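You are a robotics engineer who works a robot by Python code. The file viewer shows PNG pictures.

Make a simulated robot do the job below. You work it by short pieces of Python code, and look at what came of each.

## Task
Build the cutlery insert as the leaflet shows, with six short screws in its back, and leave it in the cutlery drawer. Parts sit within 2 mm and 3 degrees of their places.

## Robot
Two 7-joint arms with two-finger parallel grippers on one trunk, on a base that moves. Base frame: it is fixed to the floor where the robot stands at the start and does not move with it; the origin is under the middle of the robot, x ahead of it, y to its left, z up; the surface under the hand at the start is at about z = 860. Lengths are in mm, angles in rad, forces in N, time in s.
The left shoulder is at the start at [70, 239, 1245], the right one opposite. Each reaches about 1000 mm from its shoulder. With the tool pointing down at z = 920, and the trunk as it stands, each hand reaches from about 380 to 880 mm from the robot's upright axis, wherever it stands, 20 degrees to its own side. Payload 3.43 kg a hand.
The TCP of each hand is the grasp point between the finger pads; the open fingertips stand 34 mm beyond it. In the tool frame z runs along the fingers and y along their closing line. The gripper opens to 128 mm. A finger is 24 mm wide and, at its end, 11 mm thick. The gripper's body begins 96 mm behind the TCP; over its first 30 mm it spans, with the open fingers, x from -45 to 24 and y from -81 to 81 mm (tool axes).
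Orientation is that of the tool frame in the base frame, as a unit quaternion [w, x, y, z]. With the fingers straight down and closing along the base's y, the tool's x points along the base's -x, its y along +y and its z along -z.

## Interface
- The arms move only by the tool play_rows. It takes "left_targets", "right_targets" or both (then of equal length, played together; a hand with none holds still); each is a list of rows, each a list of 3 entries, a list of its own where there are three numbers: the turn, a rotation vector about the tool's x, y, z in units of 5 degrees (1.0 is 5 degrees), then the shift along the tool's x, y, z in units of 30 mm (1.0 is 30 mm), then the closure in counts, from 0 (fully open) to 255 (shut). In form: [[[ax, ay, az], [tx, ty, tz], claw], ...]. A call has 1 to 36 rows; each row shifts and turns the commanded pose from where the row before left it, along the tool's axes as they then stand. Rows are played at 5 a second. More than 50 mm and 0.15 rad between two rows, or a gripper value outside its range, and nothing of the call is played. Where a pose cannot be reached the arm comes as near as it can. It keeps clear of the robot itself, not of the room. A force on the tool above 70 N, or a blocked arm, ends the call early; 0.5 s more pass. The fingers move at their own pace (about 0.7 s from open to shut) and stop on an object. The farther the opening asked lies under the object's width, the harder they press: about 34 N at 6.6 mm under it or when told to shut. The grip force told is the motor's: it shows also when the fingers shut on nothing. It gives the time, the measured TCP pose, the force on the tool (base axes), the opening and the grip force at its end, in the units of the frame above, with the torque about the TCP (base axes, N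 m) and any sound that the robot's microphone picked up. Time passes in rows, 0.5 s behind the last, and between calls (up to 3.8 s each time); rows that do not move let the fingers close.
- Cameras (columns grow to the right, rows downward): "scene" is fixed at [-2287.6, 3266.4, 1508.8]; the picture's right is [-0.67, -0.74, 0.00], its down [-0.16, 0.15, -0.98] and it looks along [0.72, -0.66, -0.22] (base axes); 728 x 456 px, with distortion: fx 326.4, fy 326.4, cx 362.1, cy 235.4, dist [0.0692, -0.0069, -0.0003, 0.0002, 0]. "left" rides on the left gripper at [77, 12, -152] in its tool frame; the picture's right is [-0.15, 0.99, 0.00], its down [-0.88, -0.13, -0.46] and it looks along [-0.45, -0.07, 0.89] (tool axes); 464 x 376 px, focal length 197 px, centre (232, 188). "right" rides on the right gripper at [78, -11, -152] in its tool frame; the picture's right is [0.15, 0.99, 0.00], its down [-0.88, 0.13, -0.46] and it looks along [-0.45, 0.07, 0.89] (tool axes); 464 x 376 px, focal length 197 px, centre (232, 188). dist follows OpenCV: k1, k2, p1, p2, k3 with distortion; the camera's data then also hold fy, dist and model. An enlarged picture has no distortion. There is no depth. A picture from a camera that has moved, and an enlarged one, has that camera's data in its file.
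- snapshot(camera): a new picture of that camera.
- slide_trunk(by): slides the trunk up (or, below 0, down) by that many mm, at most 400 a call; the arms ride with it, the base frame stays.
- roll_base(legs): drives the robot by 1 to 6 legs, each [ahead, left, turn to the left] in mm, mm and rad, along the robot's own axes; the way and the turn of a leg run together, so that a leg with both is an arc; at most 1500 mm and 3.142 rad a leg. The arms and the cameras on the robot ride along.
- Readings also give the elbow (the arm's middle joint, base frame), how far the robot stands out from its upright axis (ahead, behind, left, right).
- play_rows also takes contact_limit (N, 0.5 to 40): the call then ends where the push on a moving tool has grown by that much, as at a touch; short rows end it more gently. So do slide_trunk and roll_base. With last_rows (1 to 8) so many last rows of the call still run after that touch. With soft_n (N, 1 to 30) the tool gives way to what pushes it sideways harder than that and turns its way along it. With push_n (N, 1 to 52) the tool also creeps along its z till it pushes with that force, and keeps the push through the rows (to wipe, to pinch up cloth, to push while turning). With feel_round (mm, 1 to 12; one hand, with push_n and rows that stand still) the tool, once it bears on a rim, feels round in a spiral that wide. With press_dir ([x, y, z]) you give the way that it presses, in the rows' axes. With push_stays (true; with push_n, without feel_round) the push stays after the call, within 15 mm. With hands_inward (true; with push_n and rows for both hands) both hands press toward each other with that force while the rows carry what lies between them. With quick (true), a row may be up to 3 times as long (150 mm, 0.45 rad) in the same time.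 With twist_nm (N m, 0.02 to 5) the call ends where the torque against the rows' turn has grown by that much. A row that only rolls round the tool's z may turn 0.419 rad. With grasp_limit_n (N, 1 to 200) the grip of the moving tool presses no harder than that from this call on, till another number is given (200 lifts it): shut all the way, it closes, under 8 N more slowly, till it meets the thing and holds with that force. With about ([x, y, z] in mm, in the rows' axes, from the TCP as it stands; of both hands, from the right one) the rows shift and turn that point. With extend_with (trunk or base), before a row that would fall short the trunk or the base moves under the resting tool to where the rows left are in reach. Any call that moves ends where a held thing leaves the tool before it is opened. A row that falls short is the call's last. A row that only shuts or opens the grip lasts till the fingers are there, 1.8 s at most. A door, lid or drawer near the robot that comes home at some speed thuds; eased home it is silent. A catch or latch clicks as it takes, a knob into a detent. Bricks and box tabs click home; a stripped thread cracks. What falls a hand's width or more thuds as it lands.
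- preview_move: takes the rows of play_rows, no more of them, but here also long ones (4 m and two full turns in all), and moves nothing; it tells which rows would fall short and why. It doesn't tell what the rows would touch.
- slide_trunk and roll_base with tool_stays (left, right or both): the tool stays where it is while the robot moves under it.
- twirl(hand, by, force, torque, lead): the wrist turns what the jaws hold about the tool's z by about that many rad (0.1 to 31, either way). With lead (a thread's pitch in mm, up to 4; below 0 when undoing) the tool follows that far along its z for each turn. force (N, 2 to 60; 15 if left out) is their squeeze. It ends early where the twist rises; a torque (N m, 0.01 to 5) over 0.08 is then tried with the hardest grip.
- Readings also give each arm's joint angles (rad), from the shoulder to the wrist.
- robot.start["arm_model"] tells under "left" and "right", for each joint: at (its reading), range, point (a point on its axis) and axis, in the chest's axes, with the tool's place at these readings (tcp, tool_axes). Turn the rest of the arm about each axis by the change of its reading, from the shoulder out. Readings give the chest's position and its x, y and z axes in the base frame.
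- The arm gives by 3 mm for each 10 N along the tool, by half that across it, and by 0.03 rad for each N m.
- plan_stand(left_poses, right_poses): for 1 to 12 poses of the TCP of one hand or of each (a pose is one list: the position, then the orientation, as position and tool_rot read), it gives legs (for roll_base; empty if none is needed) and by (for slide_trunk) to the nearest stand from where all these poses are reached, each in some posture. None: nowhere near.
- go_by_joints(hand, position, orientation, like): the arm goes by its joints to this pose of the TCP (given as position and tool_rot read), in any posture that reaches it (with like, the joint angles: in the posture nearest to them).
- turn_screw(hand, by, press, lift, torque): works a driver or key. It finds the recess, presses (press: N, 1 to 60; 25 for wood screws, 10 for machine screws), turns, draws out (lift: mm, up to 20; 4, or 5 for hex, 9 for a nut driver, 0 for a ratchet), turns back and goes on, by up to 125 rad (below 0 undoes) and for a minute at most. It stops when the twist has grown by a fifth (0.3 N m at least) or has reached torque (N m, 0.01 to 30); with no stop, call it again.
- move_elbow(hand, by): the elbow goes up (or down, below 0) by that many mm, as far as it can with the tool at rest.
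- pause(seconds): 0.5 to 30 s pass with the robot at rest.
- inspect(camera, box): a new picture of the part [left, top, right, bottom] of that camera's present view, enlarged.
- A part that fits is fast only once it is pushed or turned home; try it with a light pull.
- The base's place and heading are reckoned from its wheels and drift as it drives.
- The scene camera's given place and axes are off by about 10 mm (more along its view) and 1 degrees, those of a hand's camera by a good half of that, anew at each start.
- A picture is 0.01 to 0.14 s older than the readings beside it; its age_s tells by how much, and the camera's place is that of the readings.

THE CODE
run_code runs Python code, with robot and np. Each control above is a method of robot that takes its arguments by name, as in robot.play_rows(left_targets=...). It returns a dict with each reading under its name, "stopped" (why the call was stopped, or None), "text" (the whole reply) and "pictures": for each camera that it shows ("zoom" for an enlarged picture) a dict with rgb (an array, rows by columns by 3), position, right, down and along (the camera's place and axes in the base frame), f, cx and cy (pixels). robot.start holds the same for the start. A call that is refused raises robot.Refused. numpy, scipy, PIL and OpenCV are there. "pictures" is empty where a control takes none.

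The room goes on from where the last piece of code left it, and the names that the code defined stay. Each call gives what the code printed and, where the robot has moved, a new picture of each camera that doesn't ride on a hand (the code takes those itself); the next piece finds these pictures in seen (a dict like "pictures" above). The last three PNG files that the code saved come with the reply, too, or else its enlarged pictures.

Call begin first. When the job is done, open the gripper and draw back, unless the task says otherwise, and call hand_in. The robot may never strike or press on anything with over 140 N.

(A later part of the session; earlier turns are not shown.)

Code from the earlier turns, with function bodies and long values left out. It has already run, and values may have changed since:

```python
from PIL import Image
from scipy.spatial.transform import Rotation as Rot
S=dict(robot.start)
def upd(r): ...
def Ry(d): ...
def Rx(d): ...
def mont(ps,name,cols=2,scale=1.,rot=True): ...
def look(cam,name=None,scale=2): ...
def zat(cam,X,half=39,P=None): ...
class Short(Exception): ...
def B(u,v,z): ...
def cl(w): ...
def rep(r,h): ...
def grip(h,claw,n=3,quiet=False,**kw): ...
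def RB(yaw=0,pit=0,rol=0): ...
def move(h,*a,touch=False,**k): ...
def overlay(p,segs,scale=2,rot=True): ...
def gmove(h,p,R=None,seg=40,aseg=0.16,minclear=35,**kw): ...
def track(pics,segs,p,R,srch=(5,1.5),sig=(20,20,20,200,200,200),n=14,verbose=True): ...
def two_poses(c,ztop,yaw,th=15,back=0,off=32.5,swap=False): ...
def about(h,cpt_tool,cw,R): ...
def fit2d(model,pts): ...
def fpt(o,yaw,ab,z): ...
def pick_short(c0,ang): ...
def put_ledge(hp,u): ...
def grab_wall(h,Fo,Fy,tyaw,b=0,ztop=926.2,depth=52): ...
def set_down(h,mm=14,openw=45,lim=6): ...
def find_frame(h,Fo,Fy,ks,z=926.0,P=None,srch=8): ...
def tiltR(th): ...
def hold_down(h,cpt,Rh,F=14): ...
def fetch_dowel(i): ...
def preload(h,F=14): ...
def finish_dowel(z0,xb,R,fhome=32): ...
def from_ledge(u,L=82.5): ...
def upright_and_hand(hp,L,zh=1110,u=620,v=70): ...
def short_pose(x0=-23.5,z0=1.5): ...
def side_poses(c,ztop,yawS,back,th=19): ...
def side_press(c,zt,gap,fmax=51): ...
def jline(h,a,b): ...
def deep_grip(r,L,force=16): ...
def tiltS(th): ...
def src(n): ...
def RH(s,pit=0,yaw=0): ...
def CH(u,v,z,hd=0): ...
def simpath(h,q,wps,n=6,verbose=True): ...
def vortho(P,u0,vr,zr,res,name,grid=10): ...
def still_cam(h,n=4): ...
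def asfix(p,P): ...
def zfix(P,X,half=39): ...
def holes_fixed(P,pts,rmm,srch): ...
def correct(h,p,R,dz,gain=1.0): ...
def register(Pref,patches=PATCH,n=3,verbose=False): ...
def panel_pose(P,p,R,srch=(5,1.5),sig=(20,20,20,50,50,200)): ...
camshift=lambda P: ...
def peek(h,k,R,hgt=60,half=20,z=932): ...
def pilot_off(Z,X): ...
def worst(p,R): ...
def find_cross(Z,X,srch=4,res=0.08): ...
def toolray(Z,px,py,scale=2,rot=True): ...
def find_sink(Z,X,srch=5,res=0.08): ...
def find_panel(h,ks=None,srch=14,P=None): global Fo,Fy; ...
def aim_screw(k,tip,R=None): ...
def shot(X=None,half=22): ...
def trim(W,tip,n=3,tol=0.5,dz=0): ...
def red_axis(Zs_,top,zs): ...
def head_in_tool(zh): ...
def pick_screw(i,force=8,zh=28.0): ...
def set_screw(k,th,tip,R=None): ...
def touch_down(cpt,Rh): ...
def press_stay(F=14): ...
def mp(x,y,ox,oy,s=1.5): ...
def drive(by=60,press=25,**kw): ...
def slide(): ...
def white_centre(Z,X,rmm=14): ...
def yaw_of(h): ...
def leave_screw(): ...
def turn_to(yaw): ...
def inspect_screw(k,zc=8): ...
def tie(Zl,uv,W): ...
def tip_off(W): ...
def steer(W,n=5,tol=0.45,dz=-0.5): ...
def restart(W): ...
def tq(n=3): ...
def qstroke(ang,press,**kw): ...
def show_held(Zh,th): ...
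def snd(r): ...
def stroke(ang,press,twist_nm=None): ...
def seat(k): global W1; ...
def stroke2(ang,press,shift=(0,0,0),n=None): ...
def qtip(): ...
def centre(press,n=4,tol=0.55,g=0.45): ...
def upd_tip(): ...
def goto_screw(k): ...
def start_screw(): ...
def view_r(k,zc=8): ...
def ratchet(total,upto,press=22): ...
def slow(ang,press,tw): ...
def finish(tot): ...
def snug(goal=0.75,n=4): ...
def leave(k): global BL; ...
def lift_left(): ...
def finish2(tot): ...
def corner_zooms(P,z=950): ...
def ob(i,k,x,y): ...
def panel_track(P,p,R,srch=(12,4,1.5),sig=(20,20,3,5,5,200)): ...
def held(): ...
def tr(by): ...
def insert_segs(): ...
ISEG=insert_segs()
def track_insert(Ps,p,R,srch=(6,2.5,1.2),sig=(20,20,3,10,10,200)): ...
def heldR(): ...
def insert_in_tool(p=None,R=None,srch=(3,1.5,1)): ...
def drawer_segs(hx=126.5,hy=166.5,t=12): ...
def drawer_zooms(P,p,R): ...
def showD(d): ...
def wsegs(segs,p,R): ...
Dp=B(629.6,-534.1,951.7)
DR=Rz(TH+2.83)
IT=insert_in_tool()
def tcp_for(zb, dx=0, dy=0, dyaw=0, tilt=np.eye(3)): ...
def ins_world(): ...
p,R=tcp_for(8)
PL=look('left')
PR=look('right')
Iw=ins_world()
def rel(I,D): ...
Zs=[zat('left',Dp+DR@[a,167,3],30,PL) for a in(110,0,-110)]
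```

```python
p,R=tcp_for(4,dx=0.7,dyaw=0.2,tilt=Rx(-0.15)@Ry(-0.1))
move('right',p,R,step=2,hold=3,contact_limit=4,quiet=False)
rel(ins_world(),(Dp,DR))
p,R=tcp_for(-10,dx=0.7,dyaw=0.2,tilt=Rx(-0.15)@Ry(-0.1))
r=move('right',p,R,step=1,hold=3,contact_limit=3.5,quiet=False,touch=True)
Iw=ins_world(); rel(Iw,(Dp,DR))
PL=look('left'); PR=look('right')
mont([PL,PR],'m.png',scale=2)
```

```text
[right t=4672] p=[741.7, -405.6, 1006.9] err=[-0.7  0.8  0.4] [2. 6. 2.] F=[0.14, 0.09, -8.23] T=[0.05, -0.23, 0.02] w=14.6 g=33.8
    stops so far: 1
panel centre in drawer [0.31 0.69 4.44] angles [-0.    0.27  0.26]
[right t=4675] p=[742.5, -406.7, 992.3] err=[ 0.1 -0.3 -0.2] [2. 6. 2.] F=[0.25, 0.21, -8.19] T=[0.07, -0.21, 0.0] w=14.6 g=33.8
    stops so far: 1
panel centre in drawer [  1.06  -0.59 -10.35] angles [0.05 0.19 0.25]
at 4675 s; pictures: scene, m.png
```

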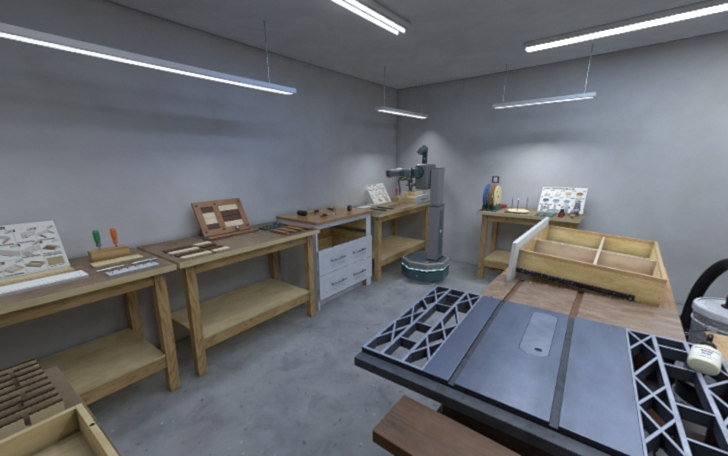

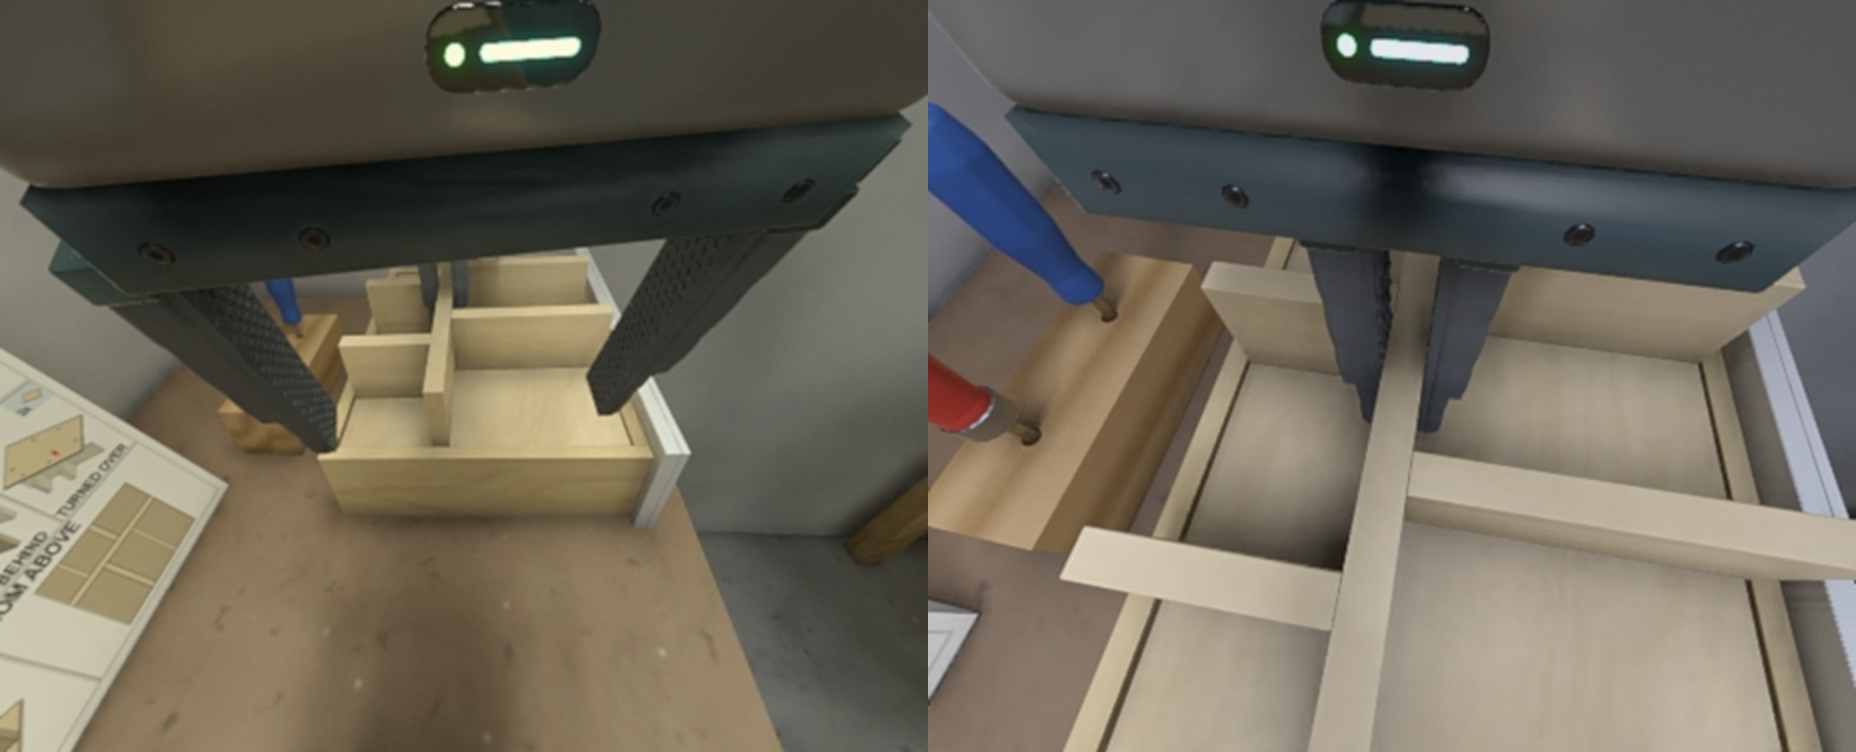

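```python
p,R=tcp_for(-70,dx=0.2,dy=0.2,dyaw=0.05,tilt=Rx(-0.15)@Ry(-0.15))
r=move('right',p,R,step=3,hold=3,contact_limit=4,quiet=False,touch=True)
Iw=ins_world(); rel(Iw,(Dp,DR))
if not r['stopped']:
    p,R=tcp_for(-88,dx=0.2,dy=0.2,dyaw=0.05,tilt=Rx(-0.15)@Ry(-0.15))
    r=move('right',p,R,step=1,hold=0,contact_limit=5,quiet=False,touch=True)
    Iw=ins_world(); rel(Iw,(Dp,DR))
r=upd(robot.pause(seconds=0.6)); rep(r,'right')
PL=look('left'); PR=look('right')
mont([PL,PR],'m.png',scale=2)
```

```text
[right t=4680] p=[741.9, -408.0, 933.3] err=[ 0.1 -1.6  0.7] [2. 6. 5.] F=[0.2, 0.17, -8.27] T=[0.07, -0.22, 0.06] w=14.6 g=34.1
    stops so far: 1
panel centre in drawer [ -0.11  -1.39 -69.19] angles [0.04 0.19 0.29]
[right t=4684] p=[741.6, -406.0, 922.3] err=[-0.2  0.4  0. ] [8. 1. 2.] F=[0.0, -0.9, -6.7] T=[0.24, 0.06, 0.03] w=14.6 g=34.1
    stops so far: 1
    stopped in row 15 (right hand): the force on the tool changed by as much as was asked; the commanded pose now lies on the row's line, as far along as the tool got
panel centre in drawer [ -0.28   0.46 -80.47] angles [ 0.29 -0.15  0.19]
[right t=4684] p=[741.9, -406.5, 922.7] err=[ 0.1 -0.1  0.4] [ 4.  5. -3.] F=[-0.53, 0.13, -6.83] T=[0.69, -0.29, 0.24] w=14.6 g=33.8
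    stops so far: 1
at 4684 s; pictures: scene, m.png
```

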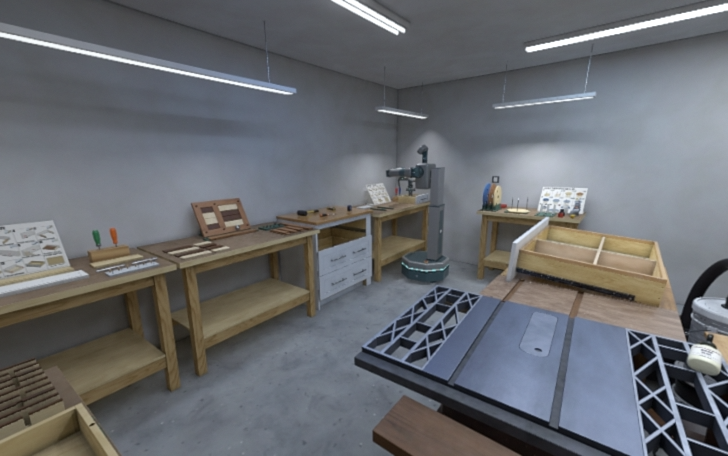

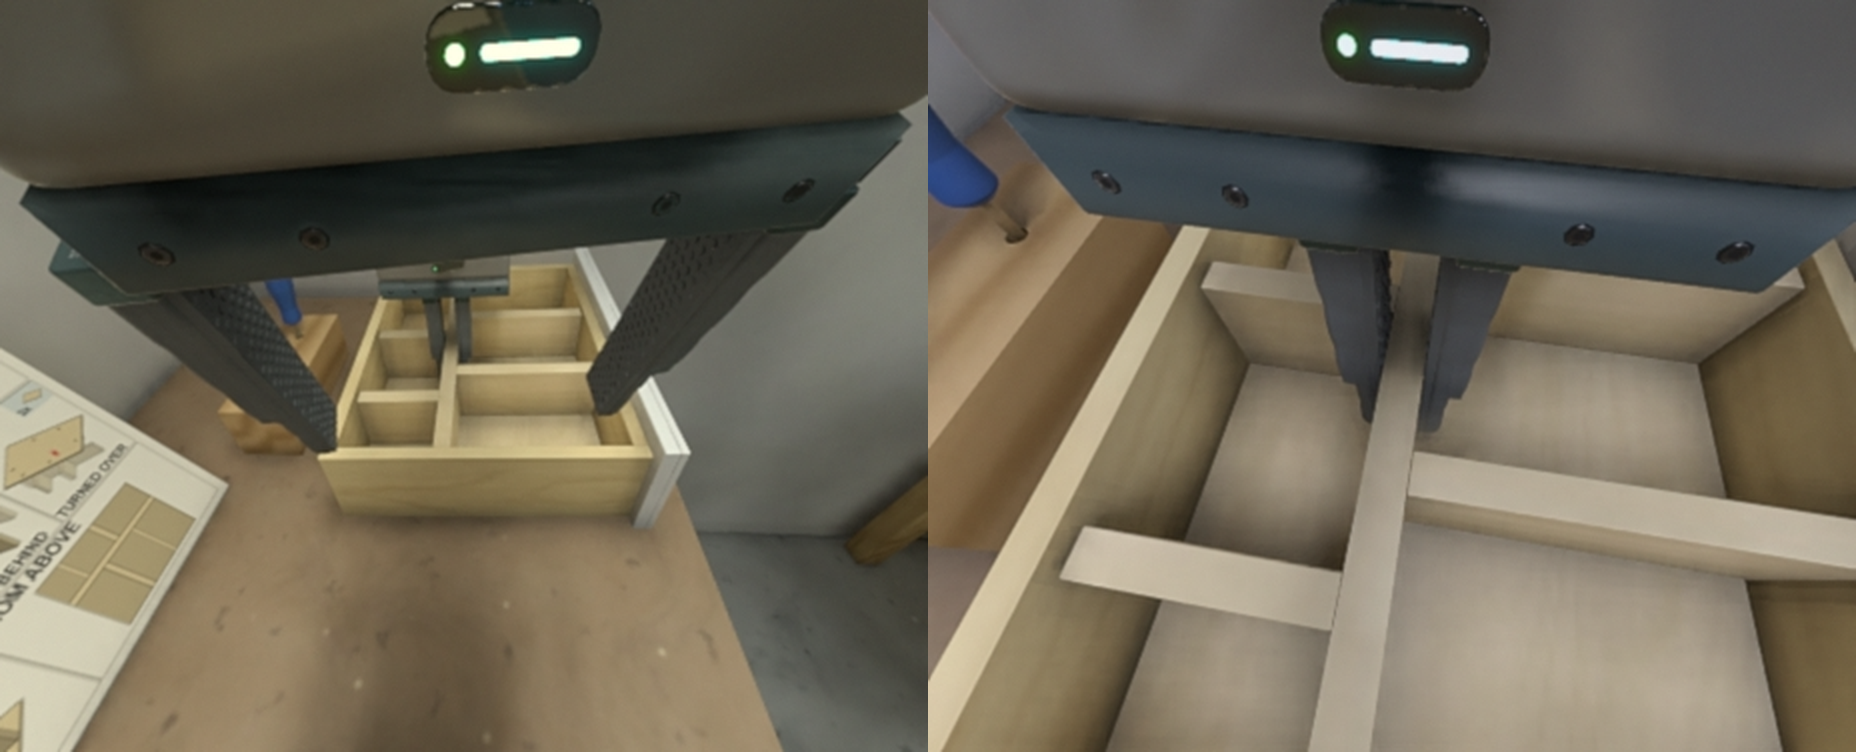

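```python
for k in range(7):
    r=move('right',None,None,d=[0,0,-0.6],hold=3,quiet=False)
    f=np.array(S['right_mean force'] if 'mean force' in r['text'] else S['right_force'])
    if f[2]>-1.5: break
Iw=ins_world(); rel(Iw,(Dp,DR))
```

```text
[right t=4685] p=[741.5, -406.0, 922.4] err=[-0.3  0.4  0.7] [ 3.  1. -2.] F=[-0.11, -0.12, -5.59] T=[0.02, -0.29, -0.03] w=14.6 g=34.6
    stops so far: 1
[right t=4686] p=[741.6, -406.4, 922.4] err=[-0.2 -0.   1.3] [ 4. -0. -4.] F=[-1.05, -0.05, -4.65] T=[0.61, -0.33, 0.16] w=14.6 g=34.4
    stops so far: 1
[right t=4687] p=[742.1, -406.7, 922.4] err=[ 0.3 -0.3  1.9] [ 4. -0. -4.] F=[-0.7, 0.5, -2.14] T=[0.12, 0.83, 0.14] w=14.6 g=33.7
    stops so far: 1
[right t=4688] p=[742.3, -407.4, 921.7] err=[ 0.5 -1.   1.8] [ 1. -1. -4.] F=[-0.74, 0.73, -1.69] T=[-0.11, -0.42, 0.0] w=14.6 g=33.3
    stops so far: 1
[right t=4689] p=[742.3, -407.5, 921.7] err=[ 0.5 -1.1  2.4] [-2.  2. -4.] F=[-0.53, 0.61, -0.97] T=[0.05, 0.01, 0.04] w=14.6 g=34.0
    stops so far: 1
panel centre in drawer [  0.16  -1.33 -80.67] angles [-0.19 -0.05 -0.17]
at 4689 s; pictures: scene
```

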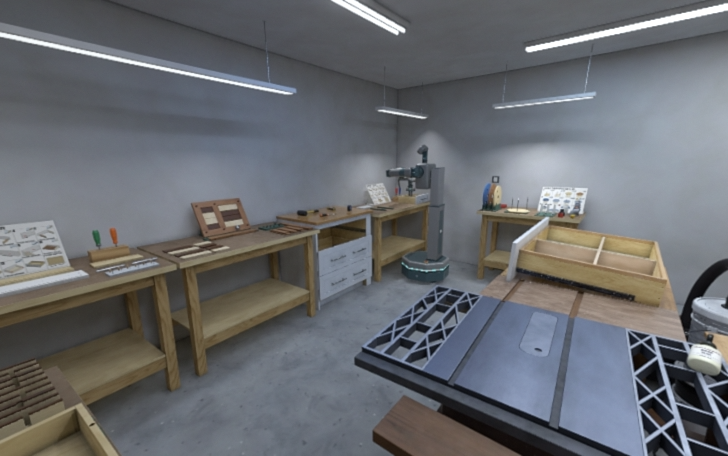

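```python
grip('right',cl(22),3)
grip('right',cl(38),3)
r=move('right',None,None,d=[0,0,70],step=5,contact_limit=5,quiet=False)
move('right',B(650,-500,1130),RB(-87.2),step=20,hold=3)
grip('right',0,4,quiet=True)
PR=look('right'); PL=look('left')
I0=(Dp+DR@[35,0,-8],DR)
If=track_insert([PR,PL],*I0,srch=(4,2,1.2),sig=(10,10,4,15,15,50))
Df=track(drawer_zooms(PR,Dp,DR)+drawer_zooms(PL,Dp,DR),drawer_segs(),Dp,DR,srch=(2.5,1.2),sig=(10,10,3,10,10,50))
showD(Df); rel(If,Df)
mont([PL,PR],'m.png',scale=2)
```

```text
[right t=4690] p=[742.3, -407.6, 921.4] err=[ 0.5 -1.2  2.1] [-0.  3. -1.] F=[-0.28, 0.11, -1.25] T=[-0.01, 0.0, -0.01] w=21.5 g=0.0
    stops so far: 1
[right t=4691] p=[742.8, -407.6, 922.0] err=[ 1.  -1.2  2.7] [ 1.  5. -1.] F=[-0.15, 0.07, -0.21] T=[0.0, -0.03, -0.02] w=37.8 g=0.0
    stops so far: 1
[right t=4695] p=[742.2, -406.5, 990.5] err=[ 0.4 -0.1  1.2] [ 1.  5. -1.] F=[-0.1, -0.5, 0.6] T=[0.01, -0.04, -0.02] w=37.8 g=0.0
    stops so far: 1
 track shift [ 1.01 -1.26  0.93] turn deg [-0.23 -0.01 -0.33] inl [85, 85, 63, 92, 103, 82, 61, 61, 28, 51, 69, 0, 69, 82, 56, 82, 78, 28, 25, 56, 8, 23, 16, 22] of 1576 mad 0.10
 track shift [-0.34 -0.17  0.69] turn deg [-0.12 -0.03 -0.08] inl [17, 16, 17, 11, 22, 20, 10] of 221 mad 0.34
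drawer [ 629.27 -534.28  952.39] yaw 2.75 tilt [-0.06  0.11]
panel centre in drawer [  1.32  -1.01 -79.77] angles [-0.11  0.02 -0.25]
at 4699 s; pictures: scene, m.png
```

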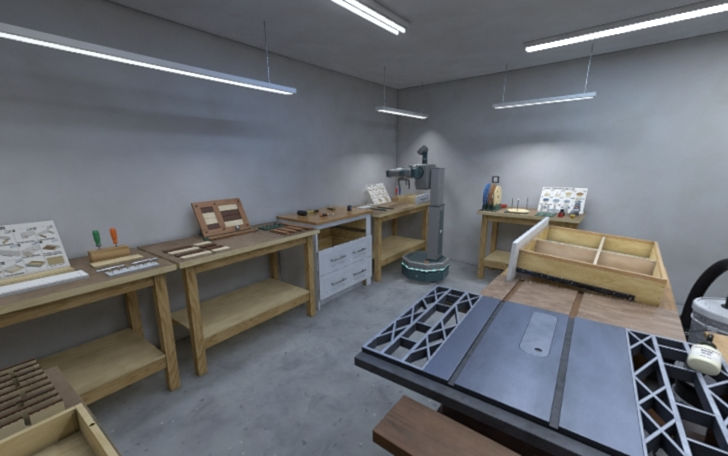

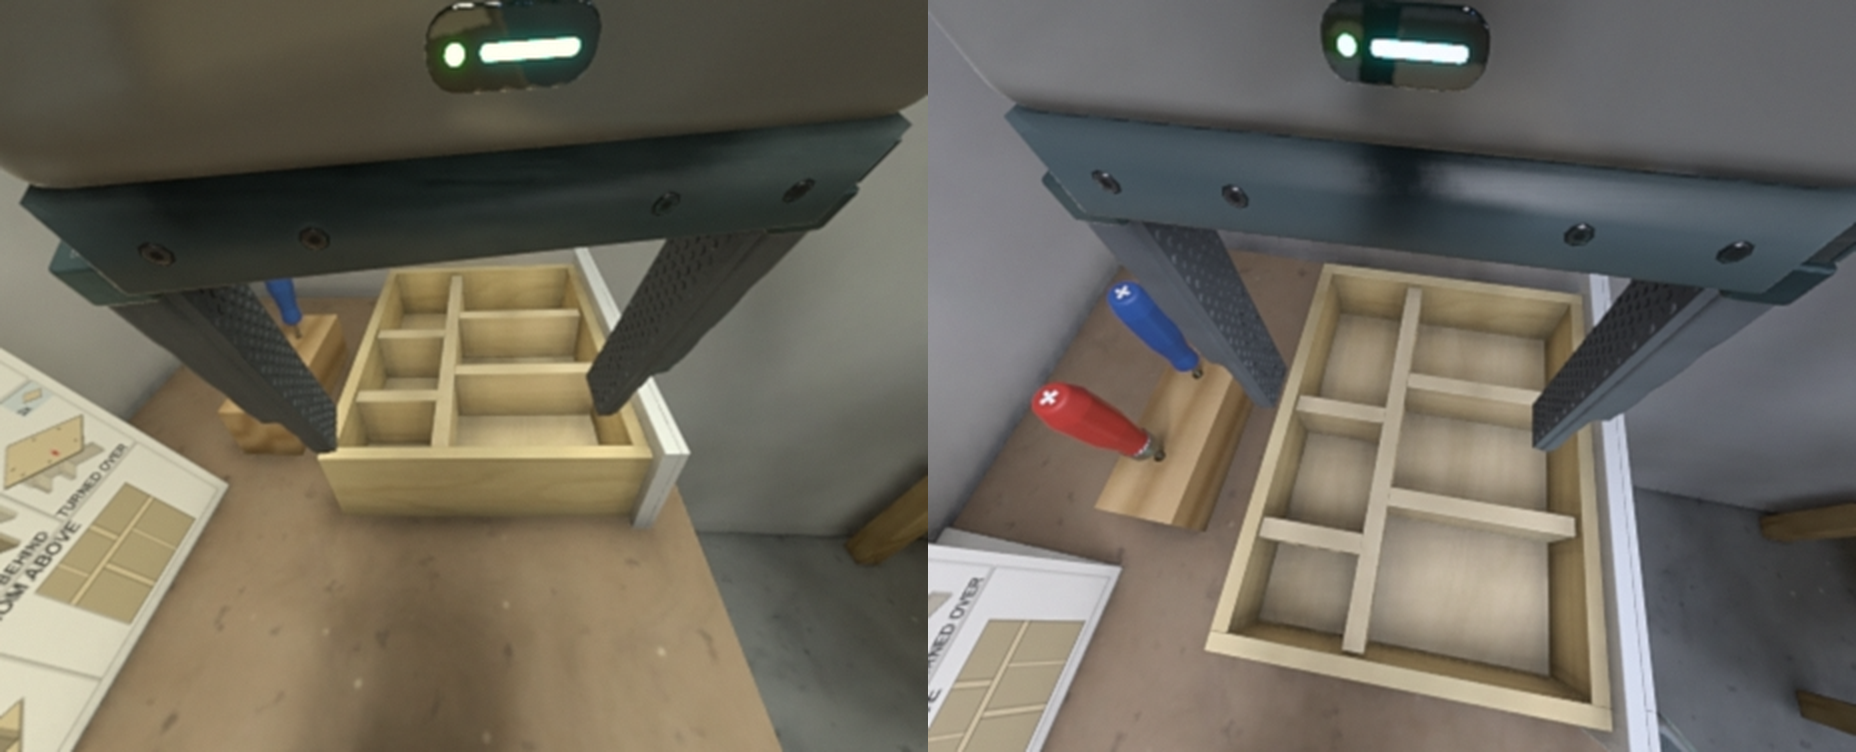

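```python
gmove('left',B(620,-100,1170),RB(-30,-15))
gmove('left',B(650,20,1200),RB(0,-35))
gmove('right',B(600,-450,1200),RB(-40))
gmove('right',B(600,-470,1200),RB(0))
PL=look('left'); PR=look('right')
mont([PL,PR],'m.png',scale=2)
r=robot.inspect(camera='scene',box=[350,150,470,230]); Image.fromarray(r['pictures']['zoom']['rgb']).save('s.png')
```

```text
left clear (390, 'leaflet') elbow [ 574.  269. 1373.]
left clear (435, 'bench') elbow [ 557.  357. 1395.]
right clear (105, 'wallR') elbow [ 341. -636. 1321.]
right clear (101, 'wallR') elbow [ 328. -636. 1321.]
at 4719 s; pictures: scene, m.png, s.png
```

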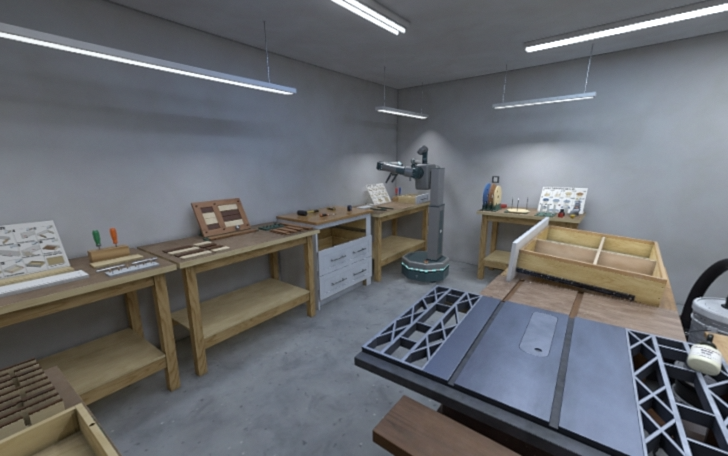

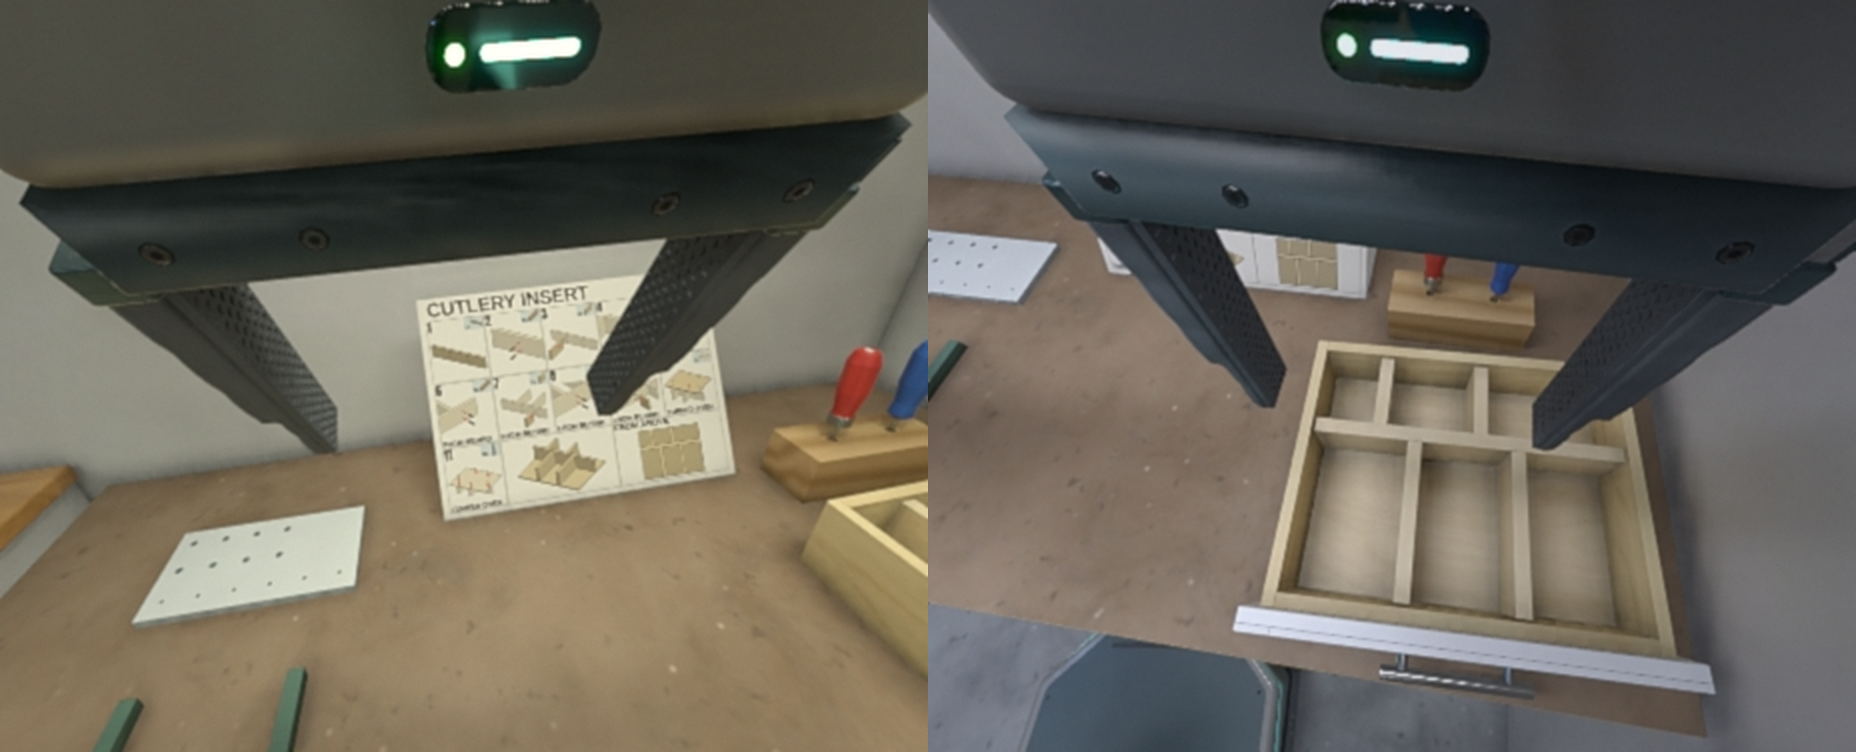

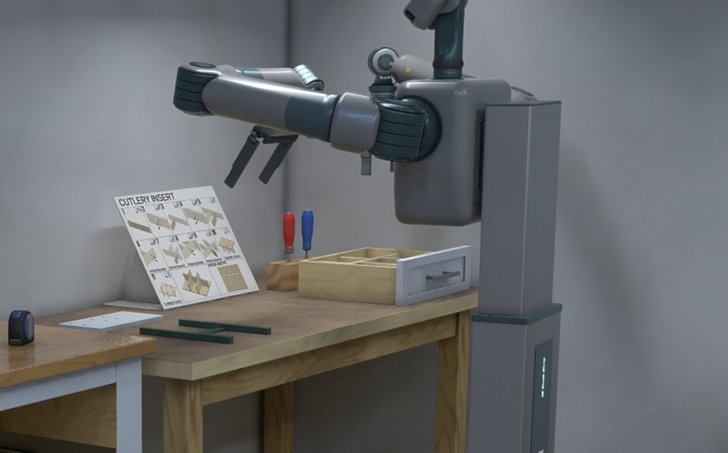

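```python
z=robot.inspect(camera='left',box=[90,115,222,222])['pictures']['zoom']
mont([Image.fromarray(z['rgb']).rotate(180).resize((928,752),Image.LANCZOS),Image.fromarray(PR['rgb']).rotate(180).resize((928,752),Image.LANCZOS)],'m.png')
r=upd(robot.pause(seconds=1)); rep(r,'right'); rep(r,'left')
```

```text
[right t=4720] p=[672.2, -364.2, 1201.2] err=[2.9 0.3 1.2] [ 5.  6. -6.] F=[0.09, -0.16, 0.05] T=[-0.01, 0.01, -0.02] w=127.6 g=0.0
    stops so far: 1
[left t=4720] p=[639.7, 126.4, 1199.4] err=[ 1.9 -0.6 -0.6] [-2.  1.  1.] F=[0.45, -0.26, 0.2] T=[0.0, 0.02, 0.01] w=128.1 g=0.1
    stops so far: 1
at 4720 s; pictures: scene, m.png
```

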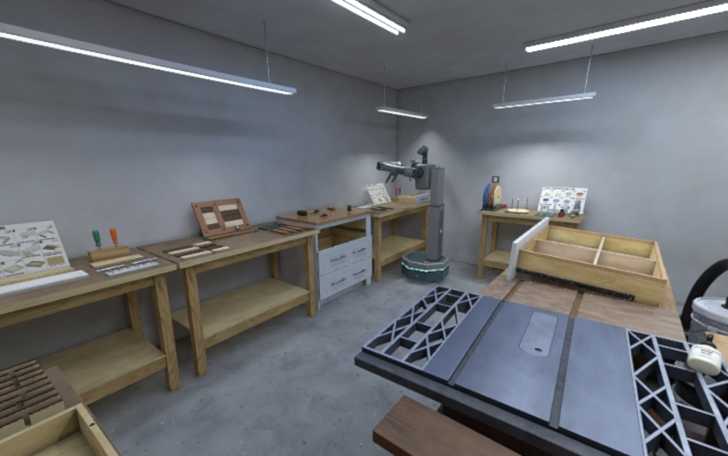

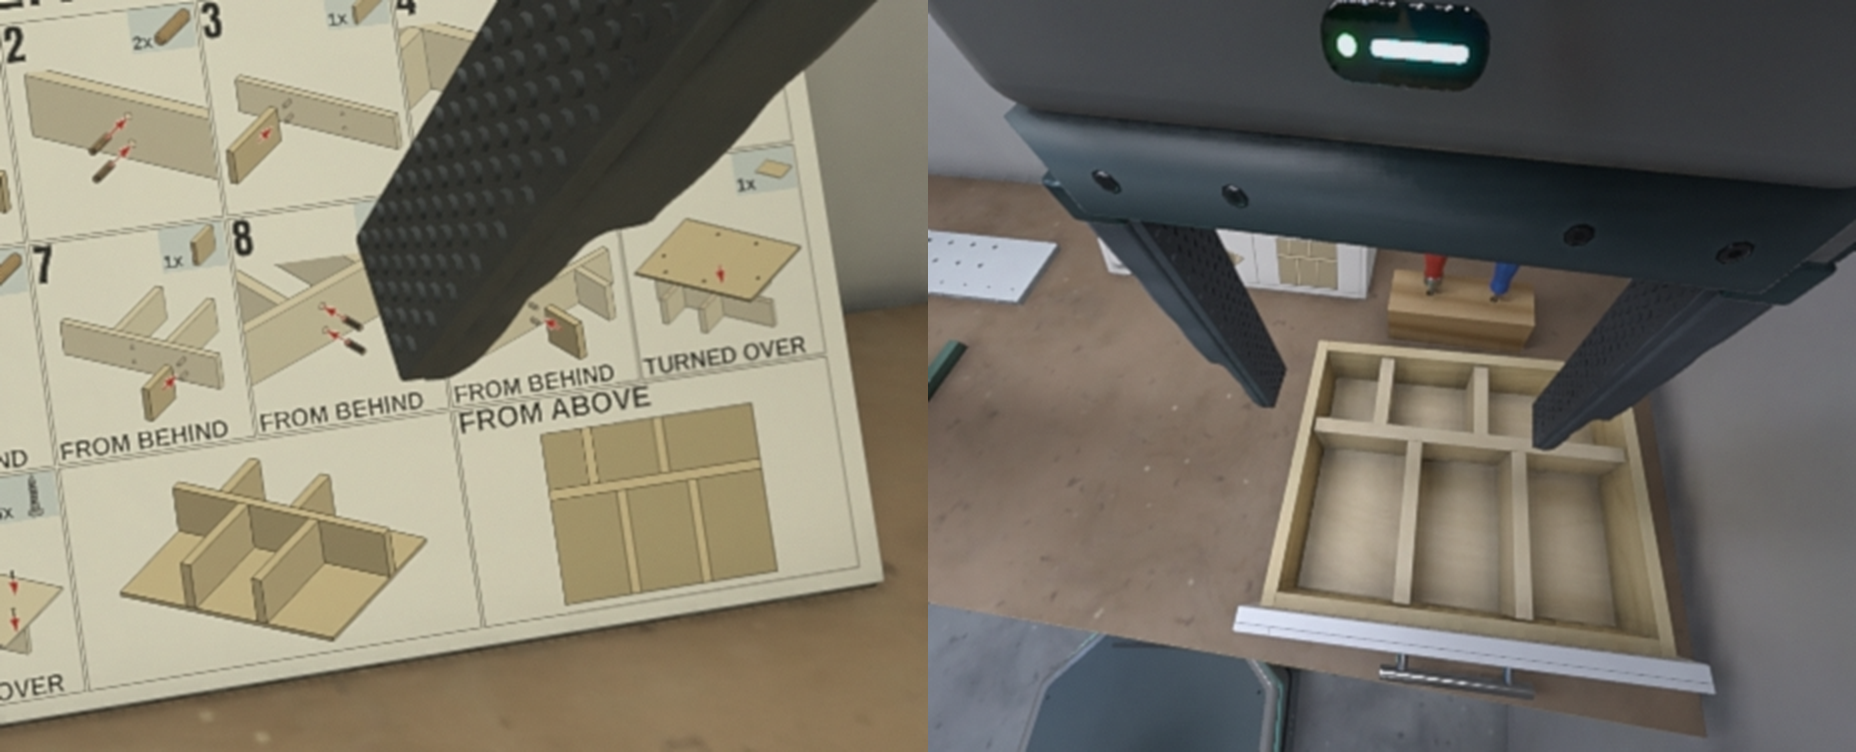

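Request:
hand_in()

```text
Handed in.
```

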